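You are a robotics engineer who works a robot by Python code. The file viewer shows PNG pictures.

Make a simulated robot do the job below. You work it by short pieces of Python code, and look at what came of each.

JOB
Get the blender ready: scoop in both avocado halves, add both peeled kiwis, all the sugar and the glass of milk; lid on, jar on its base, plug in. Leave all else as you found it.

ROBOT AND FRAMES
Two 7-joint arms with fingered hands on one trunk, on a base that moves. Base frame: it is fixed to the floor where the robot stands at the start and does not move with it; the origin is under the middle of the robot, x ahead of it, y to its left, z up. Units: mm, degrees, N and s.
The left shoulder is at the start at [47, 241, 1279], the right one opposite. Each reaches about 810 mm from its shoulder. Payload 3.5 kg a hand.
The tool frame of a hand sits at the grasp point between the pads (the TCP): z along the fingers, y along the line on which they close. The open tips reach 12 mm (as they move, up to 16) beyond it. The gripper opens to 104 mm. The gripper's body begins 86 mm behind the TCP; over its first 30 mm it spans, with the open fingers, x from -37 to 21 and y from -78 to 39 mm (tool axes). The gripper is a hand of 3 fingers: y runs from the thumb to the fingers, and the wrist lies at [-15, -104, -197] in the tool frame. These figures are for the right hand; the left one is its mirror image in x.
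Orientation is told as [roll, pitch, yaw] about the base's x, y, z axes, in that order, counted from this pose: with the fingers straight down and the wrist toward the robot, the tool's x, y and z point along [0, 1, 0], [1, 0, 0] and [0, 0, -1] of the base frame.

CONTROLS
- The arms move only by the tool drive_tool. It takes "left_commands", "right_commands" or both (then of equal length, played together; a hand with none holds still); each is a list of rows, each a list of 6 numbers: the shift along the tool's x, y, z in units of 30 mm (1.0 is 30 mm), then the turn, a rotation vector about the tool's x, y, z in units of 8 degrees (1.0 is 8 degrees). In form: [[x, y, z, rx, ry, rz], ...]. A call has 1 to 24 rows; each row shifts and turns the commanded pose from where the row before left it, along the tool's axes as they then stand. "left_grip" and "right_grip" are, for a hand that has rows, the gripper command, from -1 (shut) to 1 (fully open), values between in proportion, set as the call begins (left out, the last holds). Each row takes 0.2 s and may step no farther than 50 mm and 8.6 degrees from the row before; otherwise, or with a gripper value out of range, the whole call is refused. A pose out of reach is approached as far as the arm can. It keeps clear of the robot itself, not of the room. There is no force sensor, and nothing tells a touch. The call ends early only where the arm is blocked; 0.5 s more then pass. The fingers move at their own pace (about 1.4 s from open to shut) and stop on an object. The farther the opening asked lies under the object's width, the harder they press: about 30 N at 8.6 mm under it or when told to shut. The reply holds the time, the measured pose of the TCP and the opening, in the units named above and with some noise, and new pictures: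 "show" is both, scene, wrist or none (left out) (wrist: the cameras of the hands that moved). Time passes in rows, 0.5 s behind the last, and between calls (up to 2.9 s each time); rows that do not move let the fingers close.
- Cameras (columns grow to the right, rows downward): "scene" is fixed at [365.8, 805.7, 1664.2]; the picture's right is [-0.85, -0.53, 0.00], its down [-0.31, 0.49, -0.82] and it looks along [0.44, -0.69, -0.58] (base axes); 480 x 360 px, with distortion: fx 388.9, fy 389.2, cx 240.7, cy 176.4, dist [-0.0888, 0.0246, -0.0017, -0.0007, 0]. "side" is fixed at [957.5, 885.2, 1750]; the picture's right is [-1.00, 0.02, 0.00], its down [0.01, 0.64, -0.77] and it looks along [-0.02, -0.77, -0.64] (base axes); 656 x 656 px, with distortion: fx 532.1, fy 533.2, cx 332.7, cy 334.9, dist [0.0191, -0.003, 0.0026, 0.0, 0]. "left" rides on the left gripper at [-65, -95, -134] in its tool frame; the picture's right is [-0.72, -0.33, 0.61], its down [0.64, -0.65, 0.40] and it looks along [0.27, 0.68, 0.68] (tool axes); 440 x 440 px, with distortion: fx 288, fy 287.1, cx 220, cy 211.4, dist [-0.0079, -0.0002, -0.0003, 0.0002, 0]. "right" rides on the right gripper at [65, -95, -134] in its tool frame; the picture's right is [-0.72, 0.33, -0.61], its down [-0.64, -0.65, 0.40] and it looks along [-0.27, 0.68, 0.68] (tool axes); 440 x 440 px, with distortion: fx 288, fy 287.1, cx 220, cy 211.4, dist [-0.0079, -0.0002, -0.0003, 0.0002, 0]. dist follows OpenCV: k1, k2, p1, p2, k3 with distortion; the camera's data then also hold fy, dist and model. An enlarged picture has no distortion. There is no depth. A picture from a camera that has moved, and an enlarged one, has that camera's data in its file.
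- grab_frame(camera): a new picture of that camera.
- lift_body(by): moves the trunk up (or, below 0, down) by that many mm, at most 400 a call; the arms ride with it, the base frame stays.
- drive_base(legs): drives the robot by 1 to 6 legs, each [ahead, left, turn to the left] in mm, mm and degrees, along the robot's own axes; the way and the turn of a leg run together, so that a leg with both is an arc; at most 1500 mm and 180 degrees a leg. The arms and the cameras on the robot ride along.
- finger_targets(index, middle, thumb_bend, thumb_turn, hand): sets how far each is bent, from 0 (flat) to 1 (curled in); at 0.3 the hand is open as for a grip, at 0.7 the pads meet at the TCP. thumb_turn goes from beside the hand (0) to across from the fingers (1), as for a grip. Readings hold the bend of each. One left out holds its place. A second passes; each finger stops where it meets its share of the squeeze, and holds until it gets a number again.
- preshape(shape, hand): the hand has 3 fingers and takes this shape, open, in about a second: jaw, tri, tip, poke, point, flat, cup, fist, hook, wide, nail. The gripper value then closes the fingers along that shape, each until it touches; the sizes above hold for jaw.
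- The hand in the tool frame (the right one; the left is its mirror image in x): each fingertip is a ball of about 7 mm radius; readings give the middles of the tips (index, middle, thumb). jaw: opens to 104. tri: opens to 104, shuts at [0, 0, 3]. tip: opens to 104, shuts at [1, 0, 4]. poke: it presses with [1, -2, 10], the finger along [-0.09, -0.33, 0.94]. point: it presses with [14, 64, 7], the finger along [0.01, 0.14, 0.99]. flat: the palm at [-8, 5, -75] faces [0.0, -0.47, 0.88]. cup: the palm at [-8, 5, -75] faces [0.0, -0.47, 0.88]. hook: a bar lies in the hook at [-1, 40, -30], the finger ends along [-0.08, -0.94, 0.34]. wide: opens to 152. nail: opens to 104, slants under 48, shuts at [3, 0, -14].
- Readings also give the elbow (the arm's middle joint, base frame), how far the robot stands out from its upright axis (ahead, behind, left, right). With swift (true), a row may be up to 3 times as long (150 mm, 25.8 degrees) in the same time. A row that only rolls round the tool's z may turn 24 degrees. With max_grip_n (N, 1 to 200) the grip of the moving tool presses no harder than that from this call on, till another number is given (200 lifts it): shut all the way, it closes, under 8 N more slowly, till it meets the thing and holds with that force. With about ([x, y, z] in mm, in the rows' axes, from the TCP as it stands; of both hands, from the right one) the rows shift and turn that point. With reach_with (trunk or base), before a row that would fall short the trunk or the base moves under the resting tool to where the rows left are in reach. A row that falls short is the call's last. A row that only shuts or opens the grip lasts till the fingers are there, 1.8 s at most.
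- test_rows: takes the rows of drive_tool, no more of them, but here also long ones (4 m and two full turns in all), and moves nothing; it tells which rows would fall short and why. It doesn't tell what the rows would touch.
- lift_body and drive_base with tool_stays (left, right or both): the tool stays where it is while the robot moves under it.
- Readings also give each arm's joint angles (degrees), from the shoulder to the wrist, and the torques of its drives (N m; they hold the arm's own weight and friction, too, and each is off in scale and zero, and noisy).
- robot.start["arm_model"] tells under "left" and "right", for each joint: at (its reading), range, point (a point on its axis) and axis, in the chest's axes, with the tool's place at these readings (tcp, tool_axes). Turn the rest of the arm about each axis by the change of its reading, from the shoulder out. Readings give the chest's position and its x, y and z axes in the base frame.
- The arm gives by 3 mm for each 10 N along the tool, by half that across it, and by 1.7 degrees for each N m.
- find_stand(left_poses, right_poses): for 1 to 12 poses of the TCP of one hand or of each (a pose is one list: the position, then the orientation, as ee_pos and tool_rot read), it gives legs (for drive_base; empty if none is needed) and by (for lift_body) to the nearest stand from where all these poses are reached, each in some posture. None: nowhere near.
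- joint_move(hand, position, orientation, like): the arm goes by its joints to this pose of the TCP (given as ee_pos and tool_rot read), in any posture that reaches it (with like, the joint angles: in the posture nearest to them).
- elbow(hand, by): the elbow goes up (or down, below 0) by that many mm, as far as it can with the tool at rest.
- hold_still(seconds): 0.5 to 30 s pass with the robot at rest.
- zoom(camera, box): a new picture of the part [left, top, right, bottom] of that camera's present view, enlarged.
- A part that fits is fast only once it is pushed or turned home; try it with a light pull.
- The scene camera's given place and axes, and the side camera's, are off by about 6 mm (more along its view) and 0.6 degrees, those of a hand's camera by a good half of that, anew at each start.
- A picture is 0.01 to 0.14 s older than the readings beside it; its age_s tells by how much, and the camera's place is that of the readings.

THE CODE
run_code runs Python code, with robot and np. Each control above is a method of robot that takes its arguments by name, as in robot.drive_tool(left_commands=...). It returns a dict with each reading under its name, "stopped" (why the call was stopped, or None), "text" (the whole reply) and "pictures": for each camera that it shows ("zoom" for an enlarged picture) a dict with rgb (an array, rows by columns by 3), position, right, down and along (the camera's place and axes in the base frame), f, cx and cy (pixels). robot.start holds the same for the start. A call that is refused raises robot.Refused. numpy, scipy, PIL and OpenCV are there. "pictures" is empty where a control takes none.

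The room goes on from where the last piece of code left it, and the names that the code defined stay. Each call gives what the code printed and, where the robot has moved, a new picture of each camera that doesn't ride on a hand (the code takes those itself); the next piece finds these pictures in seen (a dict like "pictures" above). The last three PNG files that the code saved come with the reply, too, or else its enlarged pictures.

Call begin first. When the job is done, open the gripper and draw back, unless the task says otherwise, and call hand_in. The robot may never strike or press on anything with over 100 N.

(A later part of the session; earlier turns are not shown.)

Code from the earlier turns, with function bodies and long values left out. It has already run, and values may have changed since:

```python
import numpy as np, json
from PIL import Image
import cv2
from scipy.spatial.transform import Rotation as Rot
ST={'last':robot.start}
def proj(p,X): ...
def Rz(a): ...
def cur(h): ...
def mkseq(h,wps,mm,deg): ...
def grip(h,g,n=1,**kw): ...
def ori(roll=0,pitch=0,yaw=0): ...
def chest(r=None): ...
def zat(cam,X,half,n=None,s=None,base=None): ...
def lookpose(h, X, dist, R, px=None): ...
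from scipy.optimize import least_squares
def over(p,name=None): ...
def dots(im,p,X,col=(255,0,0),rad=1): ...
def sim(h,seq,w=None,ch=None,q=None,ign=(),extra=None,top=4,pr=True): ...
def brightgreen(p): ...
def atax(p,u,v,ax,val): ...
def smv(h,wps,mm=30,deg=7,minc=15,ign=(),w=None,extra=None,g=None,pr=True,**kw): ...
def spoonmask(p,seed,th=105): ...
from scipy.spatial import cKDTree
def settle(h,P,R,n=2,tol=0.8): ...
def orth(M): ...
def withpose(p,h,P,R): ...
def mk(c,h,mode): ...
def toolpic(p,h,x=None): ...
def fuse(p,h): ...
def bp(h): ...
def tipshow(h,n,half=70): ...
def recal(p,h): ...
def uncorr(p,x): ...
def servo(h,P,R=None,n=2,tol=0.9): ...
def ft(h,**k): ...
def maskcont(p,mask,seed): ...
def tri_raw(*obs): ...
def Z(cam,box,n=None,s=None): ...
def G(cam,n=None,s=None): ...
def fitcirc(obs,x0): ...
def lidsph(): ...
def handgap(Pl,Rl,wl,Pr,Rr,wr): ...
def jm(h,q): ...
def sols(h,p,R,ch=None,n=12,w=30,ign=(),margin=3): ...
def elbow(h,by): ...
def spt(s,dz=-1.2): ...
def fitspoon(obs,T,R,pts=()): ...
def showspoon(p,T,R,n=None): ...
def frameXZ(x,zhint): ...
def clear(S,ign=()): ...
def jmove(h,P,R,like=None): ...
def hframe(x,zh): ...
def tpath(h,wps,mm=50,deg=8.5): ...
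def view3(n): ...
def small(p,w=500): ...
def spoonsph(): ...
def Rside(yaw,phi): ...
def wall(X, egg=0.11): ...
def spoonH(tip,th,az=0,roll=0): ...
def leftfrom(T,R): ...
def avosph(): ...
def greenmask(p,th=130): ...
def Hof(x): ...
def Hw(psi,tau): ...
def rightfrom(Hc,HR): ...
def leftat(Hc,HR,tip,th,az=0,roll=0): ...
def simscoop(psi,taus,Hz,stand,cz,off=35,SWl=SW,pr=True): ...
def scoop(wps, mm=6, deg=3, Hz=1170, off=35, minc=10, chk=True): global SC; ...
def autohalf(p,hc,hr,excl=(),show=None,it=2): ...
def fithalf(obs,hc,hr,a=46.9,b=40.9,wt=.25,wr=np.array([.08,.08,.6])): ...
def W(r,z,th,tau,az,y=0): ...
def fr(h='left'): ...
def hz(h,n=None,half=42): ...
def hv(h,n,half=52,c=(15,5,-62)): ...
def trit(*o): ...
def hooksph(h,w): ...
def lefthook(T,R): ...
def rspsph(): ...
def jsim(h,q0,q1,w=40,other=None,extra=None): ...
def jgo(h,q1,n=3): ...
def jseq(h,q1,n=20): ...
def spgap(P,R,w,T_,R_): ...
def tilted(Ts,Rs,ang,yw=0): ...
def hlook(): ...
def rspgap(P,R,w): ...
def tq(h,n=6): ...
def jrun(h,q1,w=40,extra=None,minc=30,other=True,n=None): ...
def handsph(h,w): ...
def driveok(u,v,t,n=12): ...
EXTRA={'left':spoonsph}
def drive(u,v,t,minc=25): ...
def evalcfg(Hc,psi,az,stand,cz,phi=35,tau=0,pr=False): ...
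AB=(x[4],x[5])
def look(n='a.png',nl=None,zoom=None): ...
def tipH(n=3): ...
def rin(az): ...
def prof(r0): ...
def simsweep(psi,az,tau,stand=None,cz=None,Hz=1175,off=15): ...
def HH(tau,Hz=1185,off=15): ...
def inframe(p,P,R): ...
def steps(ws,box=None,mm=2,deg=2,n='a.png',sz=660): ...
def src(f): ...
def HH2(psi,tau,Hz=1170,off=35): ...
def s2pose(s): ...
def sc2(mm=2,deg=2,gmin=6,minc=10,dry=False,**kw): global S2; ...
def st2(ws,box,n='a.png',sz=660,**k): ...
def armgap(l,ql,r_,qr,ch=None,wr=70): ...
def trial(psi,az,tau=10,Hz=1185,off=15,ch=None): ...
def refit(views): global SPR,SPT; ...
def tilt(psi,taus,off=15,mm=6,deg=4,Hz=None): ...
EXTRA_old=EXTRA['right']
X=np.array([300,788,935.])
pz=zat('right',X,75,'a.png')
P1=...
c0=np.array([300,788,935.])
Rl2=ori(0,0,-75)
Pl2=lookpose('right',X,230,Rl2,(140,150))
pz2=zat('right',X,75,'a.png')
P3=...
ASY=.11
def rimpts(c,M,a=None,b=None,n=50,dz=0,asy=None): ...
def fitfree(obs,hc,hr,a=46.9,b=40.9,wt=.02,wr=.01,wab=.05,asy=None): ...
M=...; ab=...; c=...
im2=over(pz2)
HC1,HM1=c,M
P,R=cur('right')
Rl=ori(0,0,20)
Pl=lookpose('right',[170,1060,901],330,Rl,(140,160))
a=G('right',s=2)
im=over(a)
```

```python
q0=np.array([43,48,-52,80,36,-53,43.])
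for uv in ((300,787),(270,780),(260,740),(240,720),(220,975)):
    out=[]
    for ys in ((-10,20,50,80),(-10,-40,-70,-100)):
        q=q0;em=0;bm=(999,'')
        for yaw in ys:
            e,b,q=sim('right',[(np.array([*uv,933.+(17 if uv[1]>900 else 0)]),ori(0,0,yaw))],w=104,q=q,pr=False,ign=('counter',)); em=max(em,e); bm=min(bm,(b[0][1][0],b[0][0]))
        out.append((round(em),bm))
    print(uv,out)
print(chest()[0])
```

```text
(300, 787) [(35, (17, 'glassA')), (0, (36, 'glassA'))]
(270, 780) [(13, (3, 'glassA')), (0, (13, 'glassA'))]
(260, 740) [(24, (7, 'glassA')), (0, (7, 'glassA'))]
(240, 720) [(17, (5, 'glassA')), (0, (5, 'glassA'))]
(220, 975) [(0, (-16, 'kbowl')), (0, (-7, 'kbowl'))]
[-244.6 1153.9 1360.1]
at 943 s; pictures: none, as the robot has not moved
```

```python
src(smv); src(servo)
P,R=cur('right'); C_=np.array([299.6,787,0.])
smv('right',[(P+[0,0,120],R),(C_+[0,0,1130],ori(0,0,35)),(C_+[0,0,975],ori(0,0,35))],15,6,w=104,minc=15)
servo('right',C_+[0,0,975],ori(0,0,35)) if False else None
a=G('right',s=2); im=over(a); dots(im,a,rimpts(HC1,HM1,47.5,41.2),(255,0,0),1); Image.fromarray(im).save('a.png'); print(a['P']); fr('right')
```

```text
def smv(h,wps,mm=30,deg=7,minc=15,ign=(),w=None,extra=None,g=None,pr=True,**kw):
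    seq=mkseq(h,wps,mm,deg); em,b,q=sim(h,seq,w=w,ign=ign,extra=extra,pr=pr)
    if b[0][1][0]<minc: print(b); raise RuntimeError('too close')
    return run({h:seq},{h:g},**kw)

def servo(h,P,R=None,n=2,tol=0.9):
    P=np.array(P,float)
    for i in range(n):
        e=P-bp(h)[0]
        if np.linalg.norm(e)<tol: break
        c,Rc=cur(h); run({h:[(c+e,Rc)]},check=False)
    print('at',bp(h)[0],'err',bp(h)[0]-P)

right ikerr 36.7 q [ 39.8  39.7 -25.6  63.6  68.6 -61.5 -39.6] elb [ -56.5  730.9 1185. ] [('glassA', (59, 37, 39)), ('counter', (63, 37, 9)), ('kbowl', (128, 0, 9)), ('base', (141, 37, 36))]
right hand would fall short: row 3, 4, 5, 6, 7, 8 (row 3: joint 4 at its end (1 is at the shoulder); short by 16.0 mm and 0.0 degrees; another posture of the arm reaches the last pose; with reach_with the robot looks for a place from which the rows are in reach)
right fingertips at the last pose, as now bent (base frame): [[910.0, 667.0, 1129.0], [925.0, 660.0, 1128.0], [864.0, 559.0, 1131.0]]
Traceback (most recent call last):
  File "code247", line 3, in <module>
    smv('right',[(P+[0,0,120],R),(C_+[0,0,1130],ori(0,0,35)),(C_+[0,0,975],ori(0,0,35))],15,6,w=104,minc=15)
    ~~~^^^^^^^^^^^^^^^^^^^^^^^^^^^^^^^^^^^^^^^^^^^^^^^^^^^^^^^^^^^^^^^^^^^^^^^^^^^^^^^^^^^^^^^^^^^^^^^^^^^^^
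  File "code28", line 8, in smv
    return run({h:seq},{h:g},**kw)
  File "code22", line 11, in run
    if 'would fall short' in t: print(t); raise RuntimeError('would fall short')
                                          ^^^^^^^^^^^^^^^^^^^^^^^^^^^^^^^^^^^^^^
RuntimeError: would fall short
at 945 s; pictures: scene, side
```

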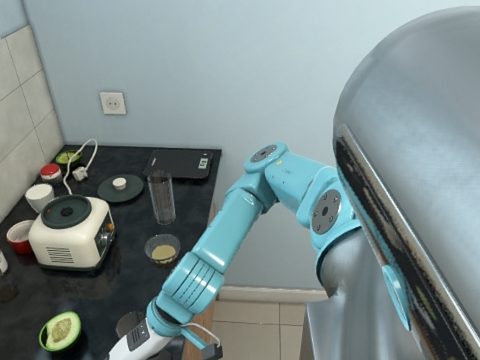

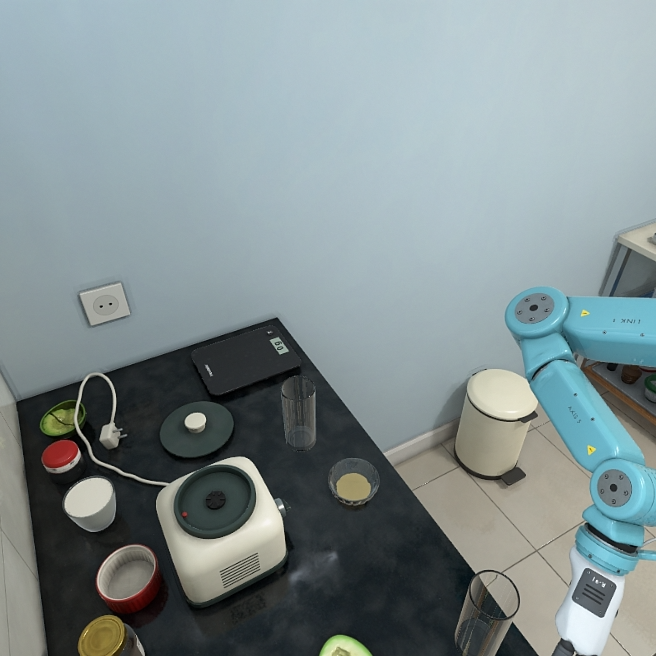

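```python
P,R=cur('right'); print(P)
smv('right',[(np.array([200,960,1070.]),R),(np.array([290,900,1110.]),ori(0,0,25)),(C_+[0,0,1080],ori(0,0,35)),(C_+[0,0,975],ori(0,0,35))],15,6,w=104,minc=20)
a=G('right',s=2); im=over(a); dots(im,a,rimpts(HC1,HM1,47.5,41.2),(255,0,0),1); Image.fromarray(im).save('a.png'); print(a['P']); fr('right')
```

```text
[  77.5  941.7 1030.4]
right ikerr 0.3 q [ 48.2  47.8 -48.8  63.6  83.7 -50.9 -36.5] elb [ -52.8  705.2 1221.2] [('glassA', (44, 5, 32)), ('counter', (63, 31, 9)), ('kbowl', (89, 6, 9)), ('jar', (122, 8, 9))]
[300.1 787.1 972.7]
94.6 [[6.3, 58.2, 2.8], [-10.5, 59.3, 4.3], [0.2, -59.0, 1.4]] [0.31, 0.3, 0.35, 0.97]
at 954 s; pictures: scene, side, a.png
```

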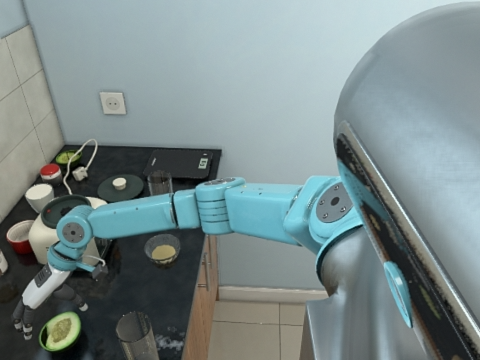

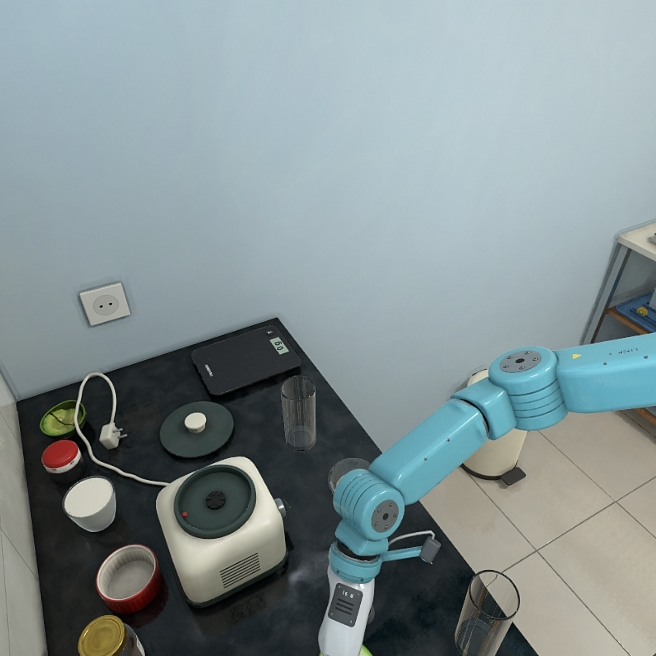

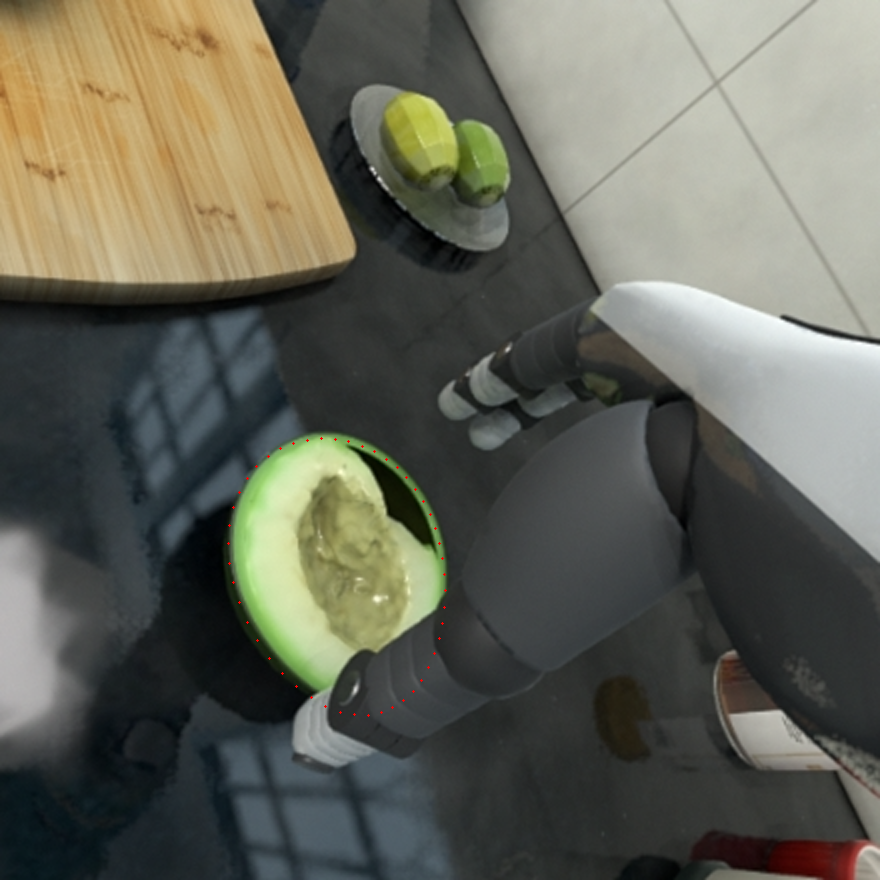

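```python
def spin(C,y0,y1,z=932.5,N=6,C1=None):
    C=np.array(C,float); C1=C if C1 is None else np.array(C1,float)
    smv('right',[(C+[0,0,z+1],ori(0,0,y0))],8,4,w=104,minc=10)
    grip('right',-1,10,max_grip_n=N); robot.hold_still(seconds=.7); fr('right')
    assert 60<ST['last']['right_gripper_width']<95
    smv('right',[(C+[0,0,z+7],ori(0,0,y0)),(C1+[0,0,z+7],ori(0,0,y1)),(C1+[0,0,z+1.5],ori(0,0,y1))],4,5,w=90,minc=10); fr('right')
    grip('right',1,4); robot.hold_still(seconds=.5)
    smv('right',[(C1+[0,0,975],ori(0,0,y1))],8,4,w=104,minc=10,pr=False)
spin(C_,35,-55)
smv('right',[(C_+[0,0,975],ori(0,0,35))],8,7,w=104,minc=15)
a=G('right',s=2); im=over(a); dots(im,a,rimpts(HC1,Rz(-10),47.5,41.2),(255,0,0),1); Image.fromarray(im).save('a.png'); print(a['P'])
```

```text
right ikerr 0.2 q [ 45.9  43.3 -47.6  55.6  85.  -47.8 -43.7] elb [ -47.4  723.7 1204.3] [('counter', (22, 5, 9)), ('glassA', (34, 5, 39)), ('base', (120, 5, 36)), ('seat', (157, 5, 36))]
75.0 [[5.0, 48.7, 4.0], [-10.3, 46.5, 3.8], [0.2, -43.0, 3.7]] [0.37, 0.4, 0.44, 0.99]
right ikerr 0.1 q [ 42.8  32.  -46.5  69.9  11.9 -79.8  83.3] elb [ -34.6  773.3 1170.4] [('glassA', (19, 5, 39)), ('counter', (22, 21, 9)), ('base', (107, 19, 13)), ('kbowl', (134, 21, 39))]
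74.9 [[5.0, 48.7, 4.0], [-10.3, 46.5, 3.8], [0.2, -43.0, 3.7]] [0.37, 0.4, 0.44, 0.99]
right ikerr 0.0 q [ 48.7  48.  -49.7  63.3  84.5 -50.5 -36.8] elb [ -52.5  705.8 1223. ] [('glassA', (48, 9, 39)), ('counter', (63, 0, 9)), ('base', (106, 0, 13)), ('seat', (153, 0, 13))]
  dev right [ 0.5  0.7 -3.2] 0.3
[299.8 788.  972.9]
at 976 s; pictures: scene, side, a.png
```

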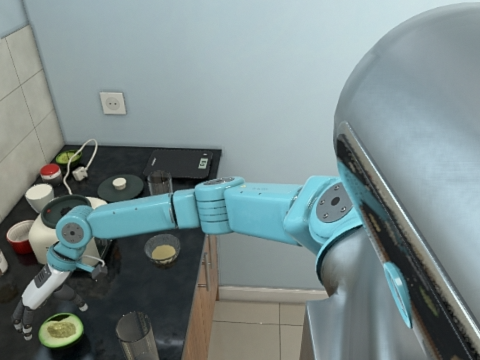

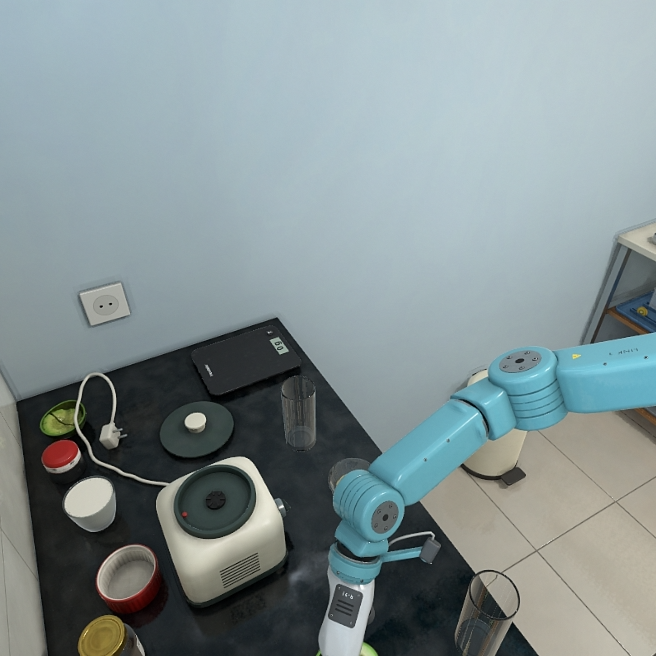

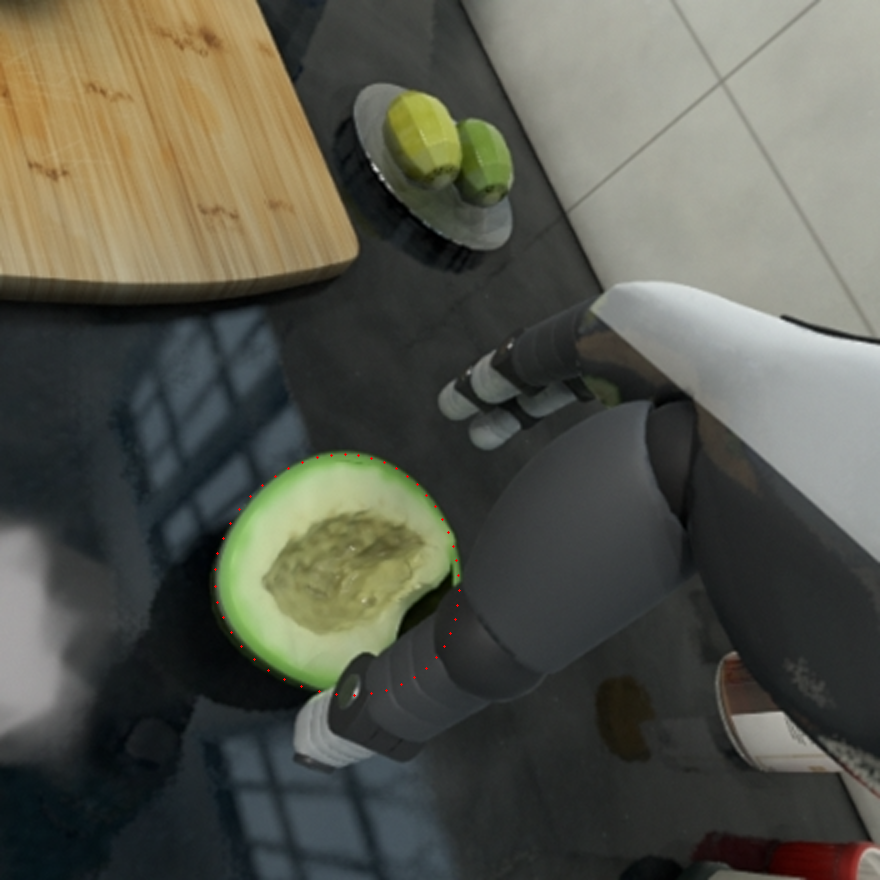

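```python
C2=np.array([303,792,0.])
spin(C_,35,-55,C1=C2,N=5)
Rl=ori(0,15,-10); X=C2+[0,0,935]; Pl=lookpose('right',X,230,Rl,(130,200))
smv('right',[(C2+[0,0,1000],ori(0,5,-40)),(Pl,Rl)],15,6,w=104,minc=15)
pz=zat('right',X,75); im=over(pz); dots(im,pz,rimpts(X,Rz(80),47.5,41.2,asy=-.11),(255,0,0),2); Image.fromarray(im).save('a.png')
```

```text
right ikerr 0.2 q [ 46.1  43.3 -48.   55.4  85.4 -47.6 -43.8] elb [ -47.2  724.  1205.2] [('counter', (22, 5, 9)), ('glassA', (34, 5, 39)), ('base', (120, 5, 36)), ('seat', (157, 5, 36))]
78.5 [[6.3, 47.6, 4.6], [-10.8, 48.0, 4.0], [0.1, -45.4, 2.7]] [0.39, 0.39, 0.41, 0.99]
right ikerr 0.1 q [ 42.4  30.1 -44.2  68.8   9.9 -80.   82. ] elb [ -32.9  781.6 1166.6] [('glassA', (20, 5, 39)), ('counter', (22, 21, 9)), ('base', (111, 19, 13)), ('kbowl', (131, 21, 39))]
79.7 [[6.6, 46.9, 4.0], [-11.5, 47.3, 3.8], [0.1, -45.4, 2.7]] [0.39, 0.39, 0.4, 0.99]
right ikerr 0.0 q [ 45.   48.  -38.5  72.9  50.3 -71.8  21.6] elb [ -60.8  703.  1217.7] [('counter', (70, 8, 19)), ('glassA', (78, 0, 44)), ('base', (86, 8, 13)), ('seat', (132, 8, 13))]
  dev right [ 0.7  0.  -3.4] 0.4
at 995 s; pictures: scene, side, a.png
```

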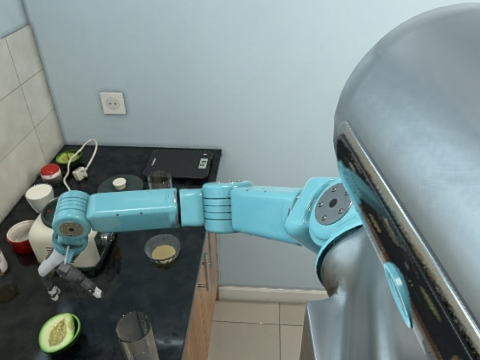

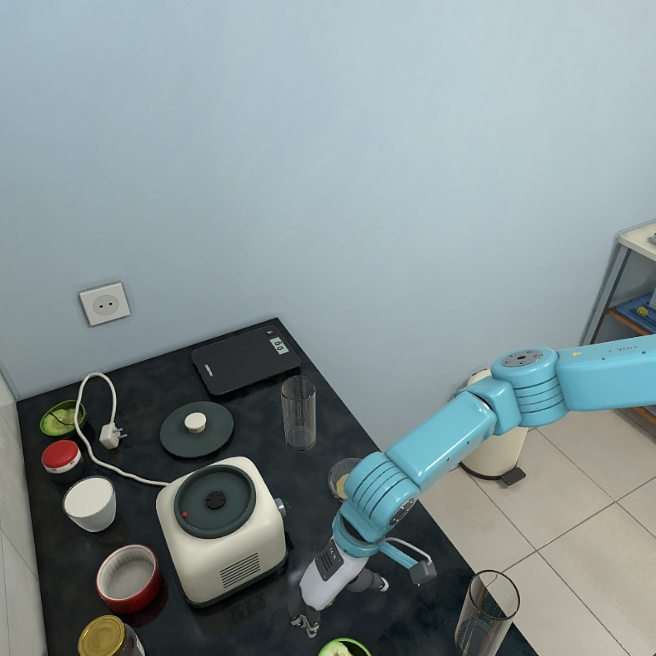

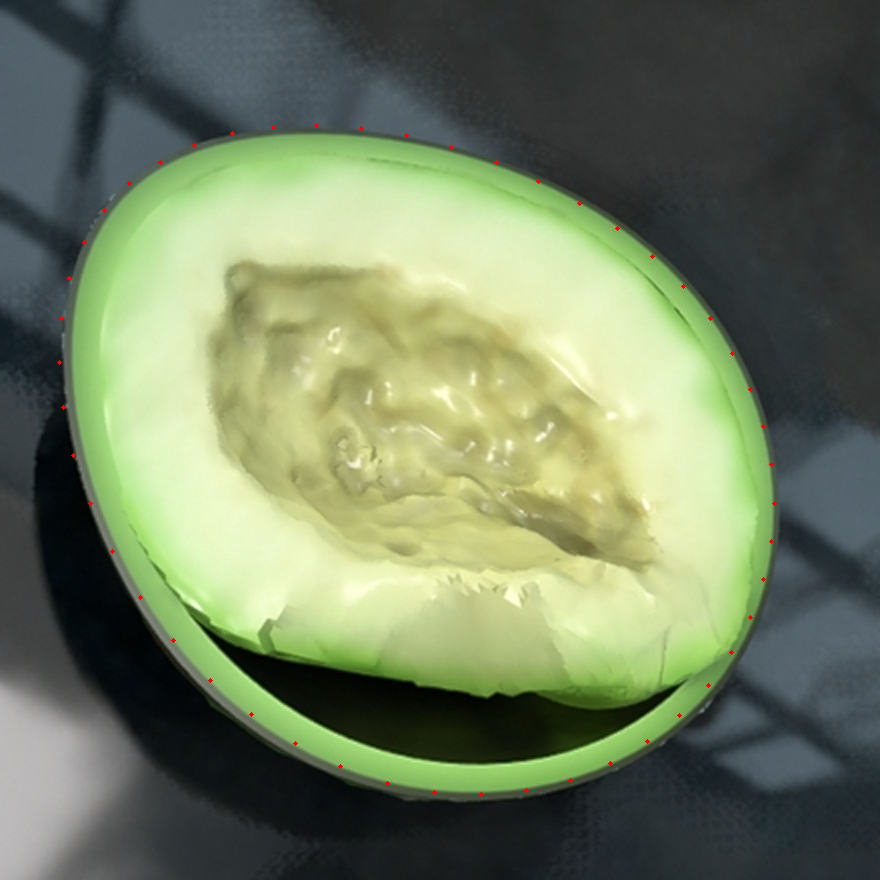

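```python
ASY=-.11
HC1=np.array([302.8,791.6,934.6]); HM1=Rz(80); Rg=Rside(80,39); Pg=HC1+HM1@[5,0,-6.5]
smv('right',[(Pg-Rg[:,2]*40+[0,0,50],Rg),(Pg-Rg[:,2]*30+[0,0,8],Rg)],12,6,w=104,minc=12)
smv('right',[(Pg,Rg)],6,4,w=104,minc=4); servo('right',Pg)
a=G('right',s=2); im=over(a); dots(im,a,rimpts(HC1,HM1,47.5,41.2),(255,0,0),1); Image.fromarray(im).save('a.png')
grip('right',-1,10,max_grip_n=9); robot.hold_still(seconds=.7); fr('right')
a=G('right',s=2); im=over(a); dots(im,a,rimpts(HC1,HM1,47.5,41.2),(255,0,0),1); Image.fromarray(im).save('b.png')
```

```text
right ikerr 0.0 q [ 33.8  35.1  -9.1  39.3  99.4 -54.9 -23.7] elb [ -68.9  745.3 1162.5] [('counter', (36, 13, 19)), ('base', (67, 11, 33)), ('sugar', (80, 13, 38)), ('glassA', (93, 13, 39))]
right ikerr 0.2 q [ 35.3  31.1  -9.3  33.6  99.6 -52.9 -28.8] elb [ -57.4  763.8 1157.2] [('counter', (9, 5, 19)), ('sugar', (67, 5, 38)), ('glassA', (68, 5, 39)), ('base', (71, 0, 36))]
at [303.4 796.  927.9] err [-0.3 -0.6 -0.2]
68.6 [[5.8, 41.0, 4.4], [-10.6, 41.1, 3.9], [0.5, -40.7, 3.1]] [0.44, 0.44, 0.43, 0.99]
at 1006 s; pictures: scene, side, a.png, b.png
```

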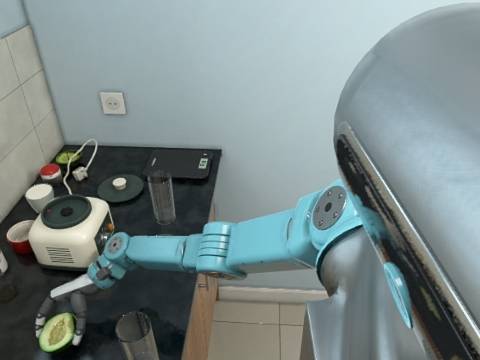

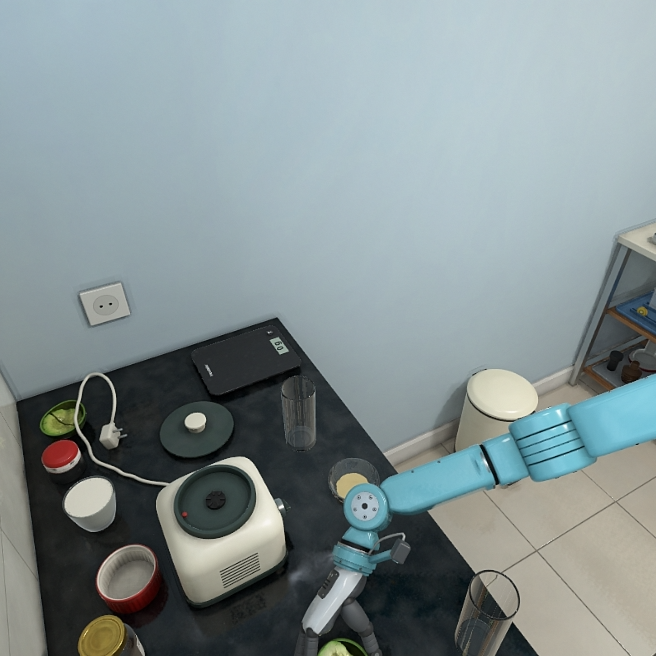

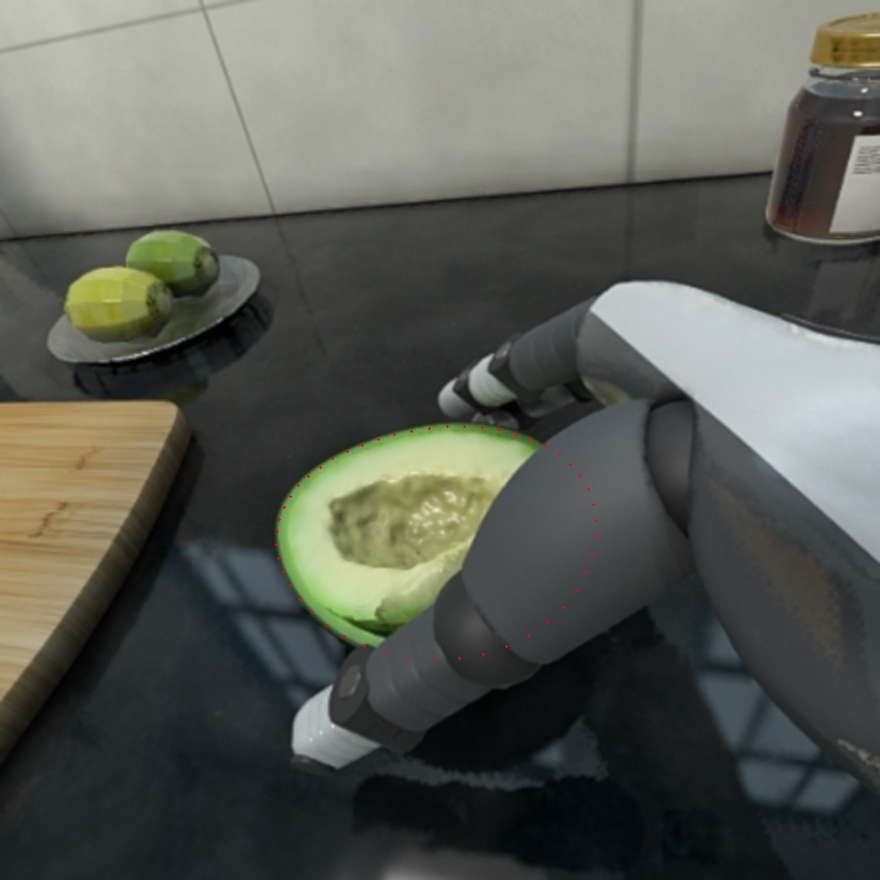

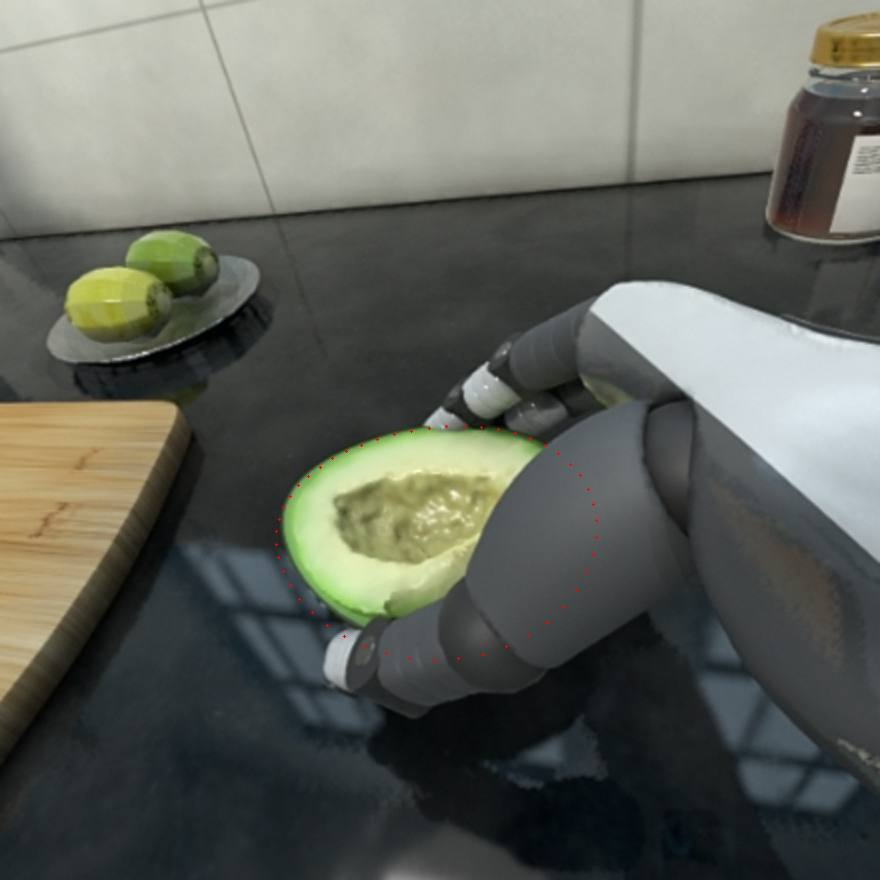

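```python
HT=a['R'].T@(HC1+HM1@[0,-2.5,0]-a['P']); HRt=a['R'].T@HM1; AB=(47,37); EXTRA['right']=EXTRA_old
P,R=cur('right'); Rlev=rightfrom(*HH2(100,0,1185,15))[1]
smv('right',[(P+[0,0,30],R)],8,6,w=68,extra=avosph(),minc=5,ign=('counter',))
smv('right',[(P+[0,0,200],R),(np.array([305,1000,1185]),Rlev),rightfrom(*HH2(120,10,1185,15))],18,6,w=68,extra=avosph(),minc=10,ign=('counter',)); fr('right')
a=G('right'); hc=a['P']+a['R']@HT; hr=a['R']@HRt; pa=Z('right',[120,180,300,360]); im=over(pa); dots(im,pa,rimpts(hc,hr),(255,0,0),2); Image.fromarray(im).save('a.png')
```

```text
right ikerr 0.0 q [ 30.9  34.7 -10.2  46.4  97.4 -51.8 -18. ] elb [ -78.1  747.7 1153.9] [('glassA', (70, 0, 39)), ('sugar', (73, 0, 38)), ('base', (82, 0, 36)), ('seat', (127, 0, 38))]
right ikerr 0.0 q [ 63.   14.  -40.8  67.9  77.5 -68.7  16.5] elb [  46.1  860.6 1234.2] [('jar', (43, 30, 43)), ('spout', (43, 29, 43)), ('glassA', (87, 0, 39)), ('jhandle', (87, 30, 41))]
64.2 [[5.9, 40.6, 3.6], [-11.0, 40.7, 4.6], [-0.4, -40.0, 2.6]] [0.45, 0.44, 0.46, 0.99]
at 1014 s; pictures: scene, side, a.png
```

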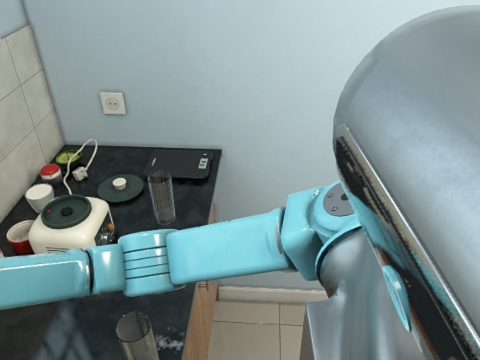

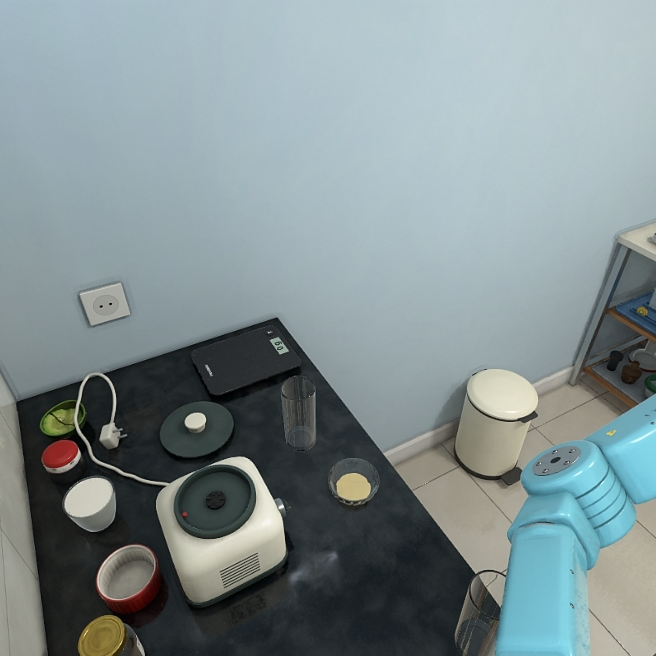

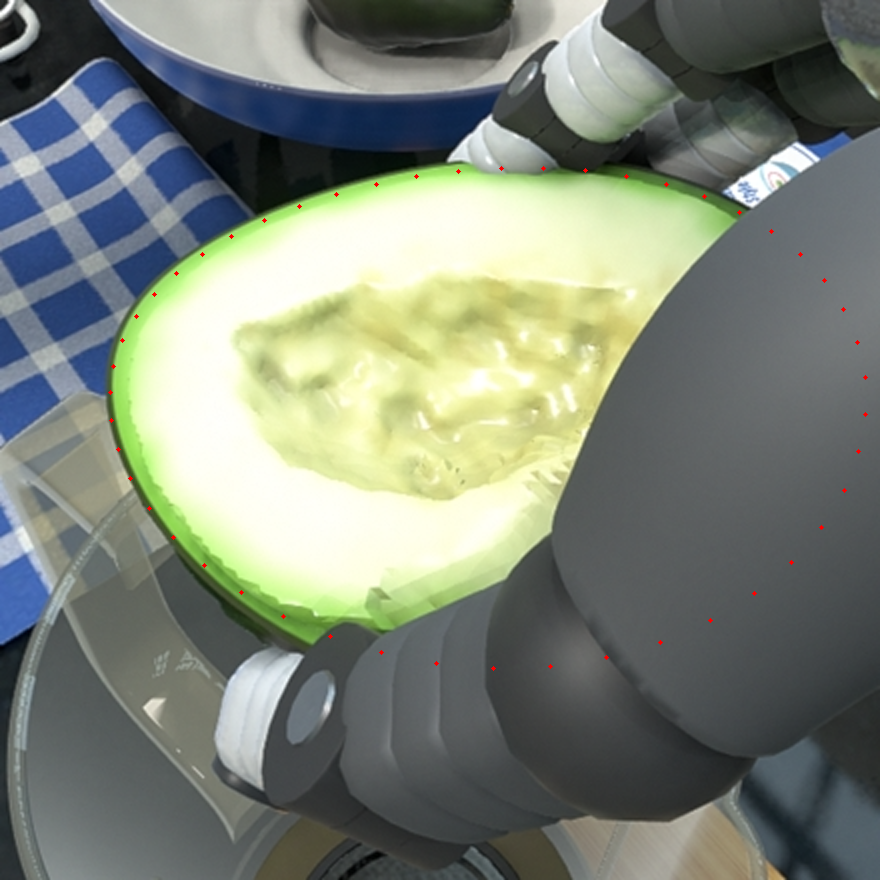

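```python
PR=np.array([(108,380),(113,340),(135,297),(170,262),(215,232),(270,205),(330,183),(390,168),(440,162),(600,165),(660,174),(720,192),(745,208),(112,440),(135,495),(170,545),(215,590),(260,622),(300,645)],float)
c,M,ab=fitfree([(pa,PR)],hc,hr,47.5,38,wt=.3,wr=.1,wab=.3)
HT=a['R'].T@(c-a['P']); HRt=a['R'].T@M; AB=ab
def rin(az,th=3.0):
    t=np.radians(az); a_=AB[0]-th; r=40
    for i in range(5): b_=(AB[1]-th)*(1+ASY*r*np.cos(t)/a_); r=1/np.hypot(np.cos(t)/a_,np.sin(t)/b_)
    return r
print(rin(-55))
S2=dict(r=rin(-55),z=35,th=-12,tau=10,az=-55,psi=120,roll=0,y=0,Hz=1185,off=15)
l,r_=s2pose(S2); smv('right',[r_],5,3,w=68,extra=avosph(),minc=10,pr=False)
seq=mkseq('left',[l],12,5); print(min(handgap(*x,0,*r_,70)[0] for x in seq))
smv('left',[l],12,5,w=0,extra=spoonsph(),minc=15)
sc2(z=8,mm=4)
ZB4=[130,140,290,300]
r=look('a.png',None,ZB4)
```

```text
c [ 307.4 1157.9 1184.8] head 117.3 n [-0.1  0.1  1. ] ab 48.0 38.4 dx [-0.6  0.2 -0.  -1.3 -1.4 -2.5] rms 0.16
36.392026675151016
59.9
left ikerr 0.3 q [  52.1   21.3  -53.9   97.4  -43.5  -17.1 -149.6] elb [   7.5 1485.4 1185.2] [('jar', (121, 8, 49)), ('jhandle', (133, 6, 49)), ('spout', (137, 13, 49)), ('rack0', (138, 0, 58))]
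gap 37.8 ('jar', (97, 6, 49)) ('jar', (43, 0, 43)) w 64.2 36.3
tip in H [ 21.2 -30.4   9.5] tq [3.57, -0.27, -0.01, -0.1] [2.3, 0.5, 0.71, 0.0] w 64.2 [-45.3, 21.1, -41.0]
at 1020 s; pictures: scene, side, a.png
```

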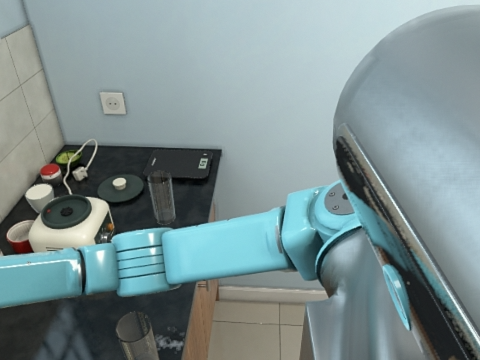

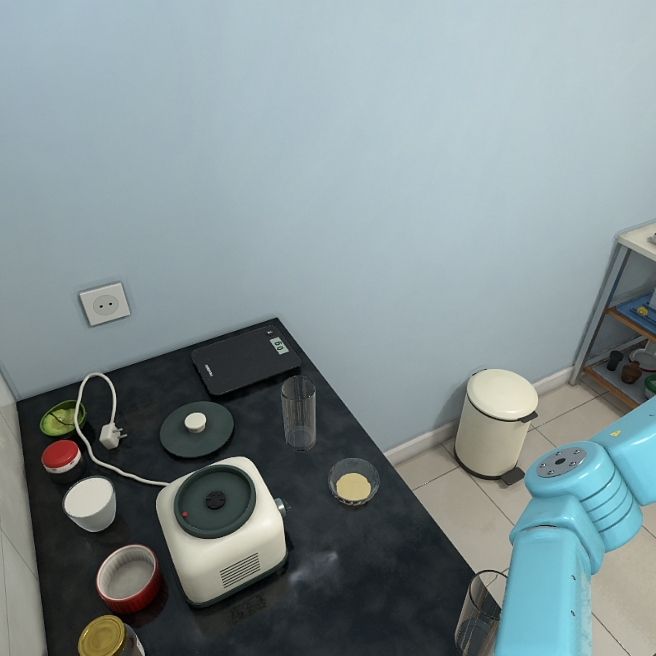

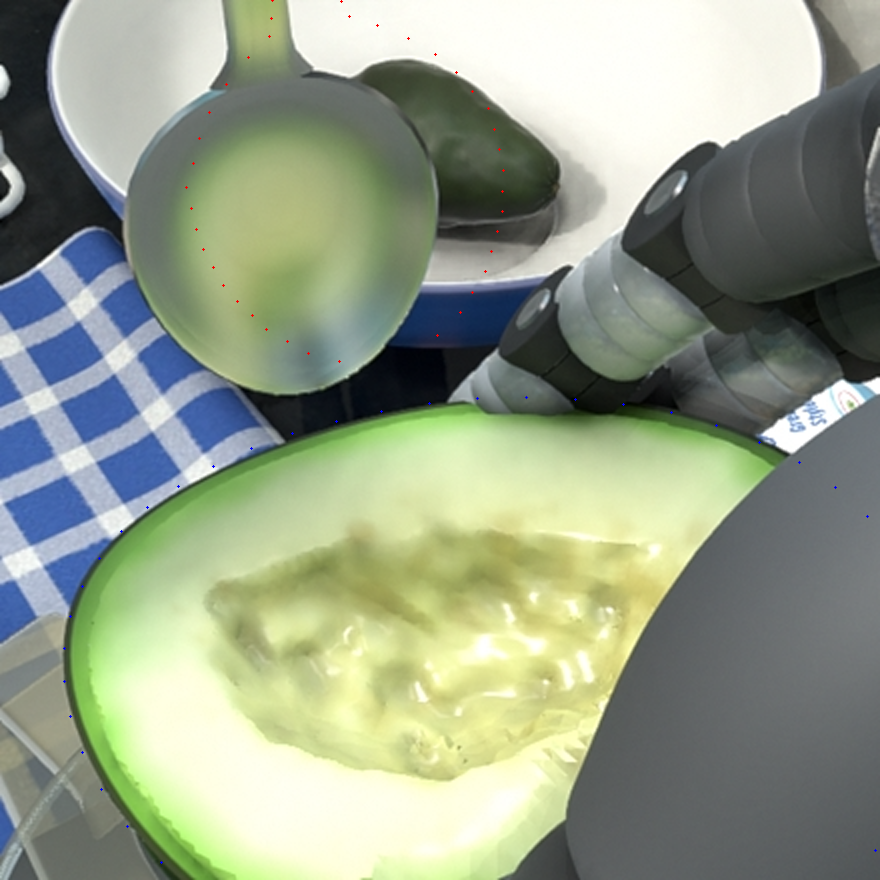

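```python
sc2(z=30,r=60,mm=6); sc2(z=15,r=75,th=50,mm=8,deg=6)
r=look('a.png','b.png',[90,10,290,210]); fr('left'); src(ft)
```

```text
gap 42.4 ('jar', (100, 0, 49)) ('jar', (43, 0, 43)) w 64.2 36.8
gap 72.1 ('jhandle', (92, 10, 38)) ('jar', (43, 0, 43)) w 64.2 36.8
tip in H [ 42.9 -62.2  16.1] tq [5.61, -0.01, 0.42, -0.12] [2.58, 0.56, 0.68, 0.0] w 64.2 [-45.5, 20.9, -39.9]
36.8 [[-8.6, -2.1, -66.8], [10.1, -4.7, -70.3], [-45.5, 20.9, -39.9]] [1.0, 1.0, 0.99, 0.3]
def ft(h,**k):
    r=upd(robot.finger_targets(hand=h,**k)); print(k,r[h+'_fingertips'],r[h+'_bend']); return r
at 1025 s; pictures: scene, side, a.png, b.png
```

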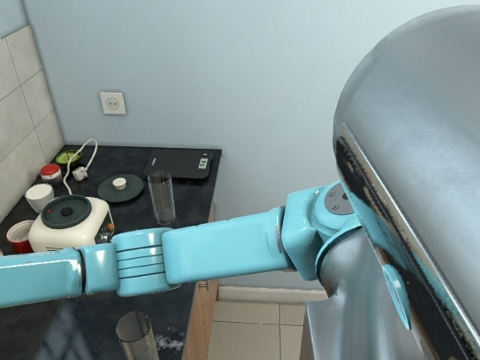

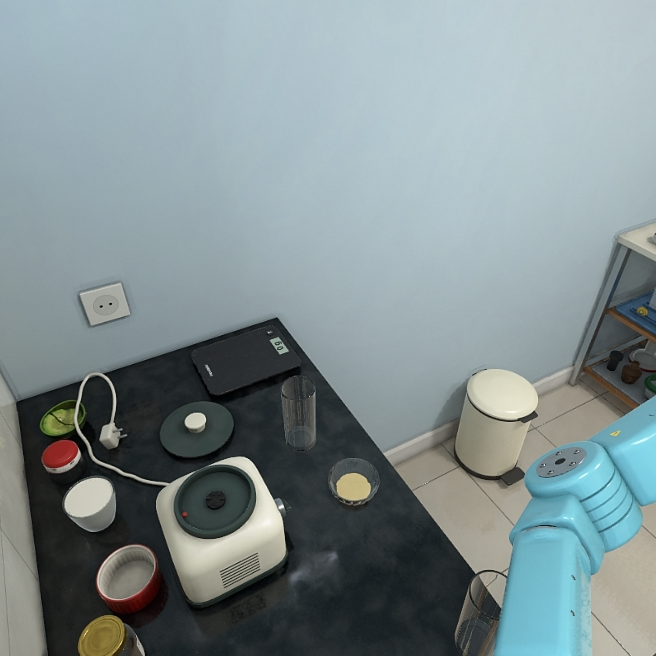

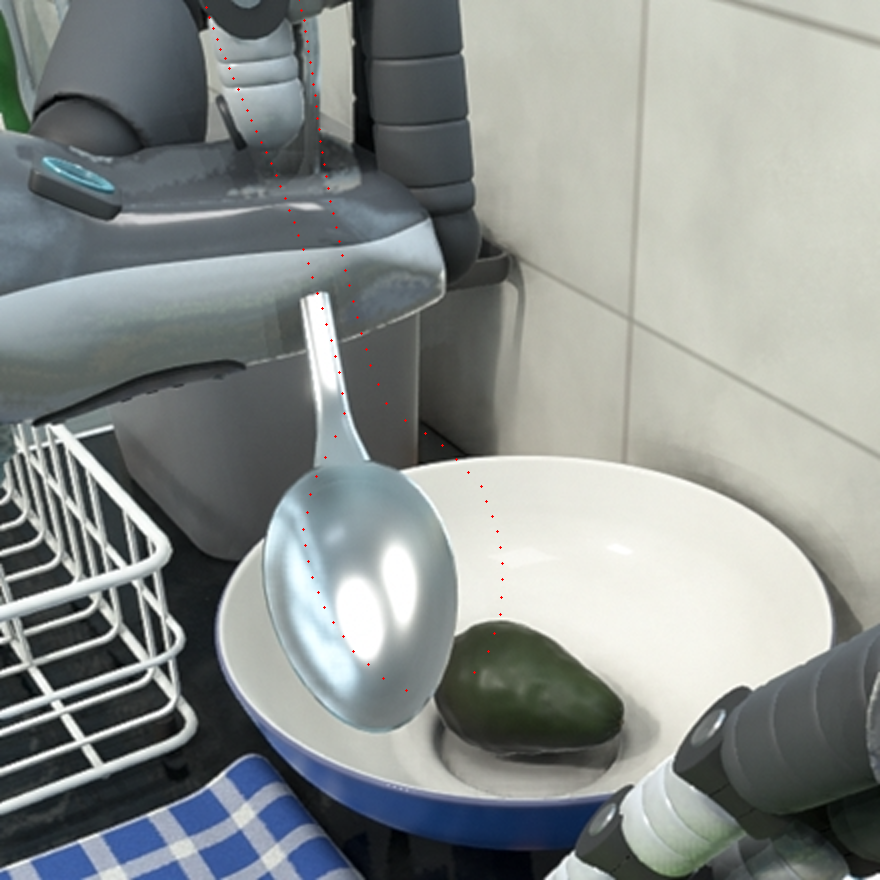

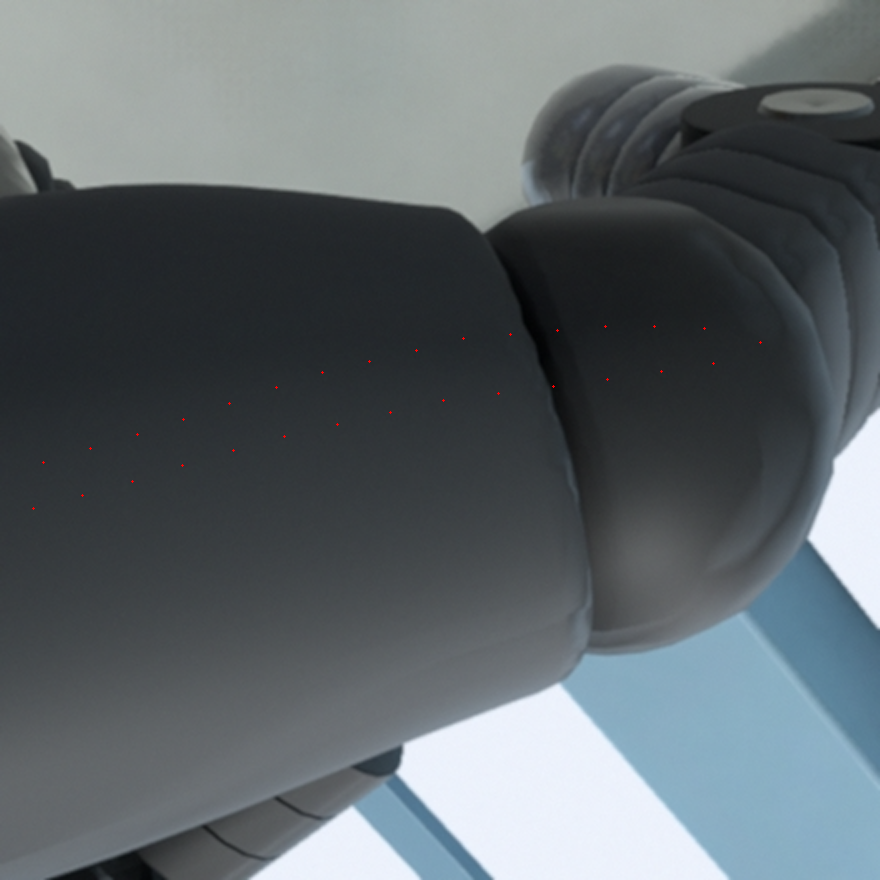

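```python
PA1,B1=r[0],r[1]
PT1=np.array([(302,297),(310,350),(317,410),(315,455),(329,295),(338,350),(349,410),(362,445),(285,488),(268,530),(263,575),(272,630),(295,680),(330,717),(370,732),(405,725),(435,693),(453,640),(457,585),(447,530),(425,490),(395,468)],float)
sc2(z=22,r=50,th=-5,az=-35,psi=100,mm=8,deg=6)
r=look('a.png',None,[70,60,290,280])
```

```text
gap 71.2 ('jar', (94, 0, 49)) ('jar', (43, 0, 43)) w 64.1 36.3
tip in H [ 41.2 -29.3  24. ] tq [3.82, -0.15, -0.07, -0.17] [2.05, 0.1, 0.97, -0.01] w 64.1 [-45.5, 19.7, -40.7]
at 1027 s; pictures: scene, side, a.png
```

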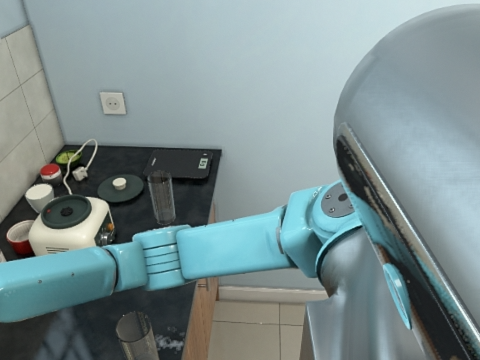

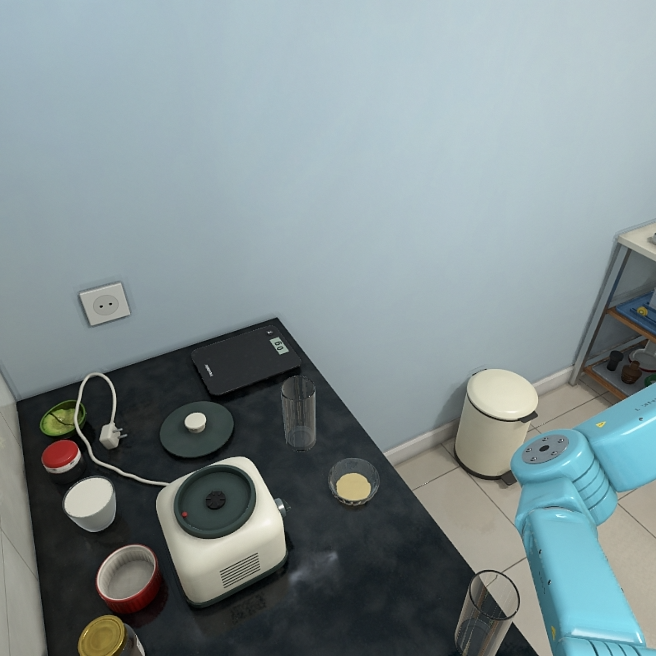

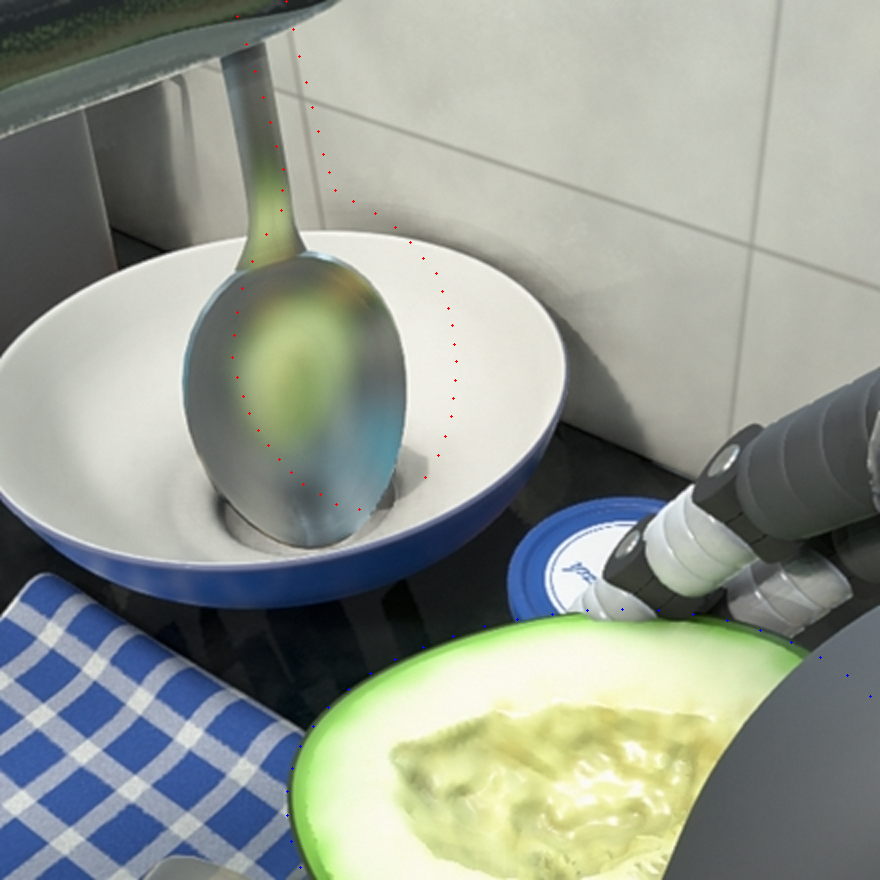

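```python
PA2,B2=r[0],r[1]
PT2=np.array([(222,62),(234,120),(246,190),(247,235),(264,45),(276,110),(287,180),(294,225),(210,300),(190,340),(183,385),(188,430),(205,478),(235,515),(270,539),(310,547),(348,538),(378,508),(398,460),(406,400),(402,345),(385,300),(355,268),(325,253)],float)
T_,R_=refit([(PA1,B1,PT1),(PA2,B2,PT2)])
l0=cur('left'); SPT,SPR=T_,R_
l,_=s2pose(S2); smv('left',[l],6,3,w=0,extra=spoonsph(),minc=15,pr=False)
sc2(az=-55,psi=120,r=rin(-55),z=15,th=-12,mm=5,deg=4); sc2(z=3,mm=3)
r=look('a.png',None,ZB4)
```

```text
res 0.5250183844496221 dT [3.8 7.1 1.3] tip [  86.8   32.7 -147.3] old [  85.5   40.8 -138. ] drot [ 0.7  0.3 -6.4]
gap 47.2 ('jar', (103, 4, 49)) ('jar', (43, 0, 43)) w 64.1 36.9
gap 37.5 ('jar', (92, 3, 49)) ('jar', (43, 0, 43)) w 64.1 36.6
tip in H [ 20.1 -29.5   3.7] tq [4.64, -0.02, 0.05, -0.19] [2.66, 0.58, 0.7, -0.01] w 64.1 [-45.8, 19.9, -40.9]
at 1031 s; pictures: scene, side, a.png
```

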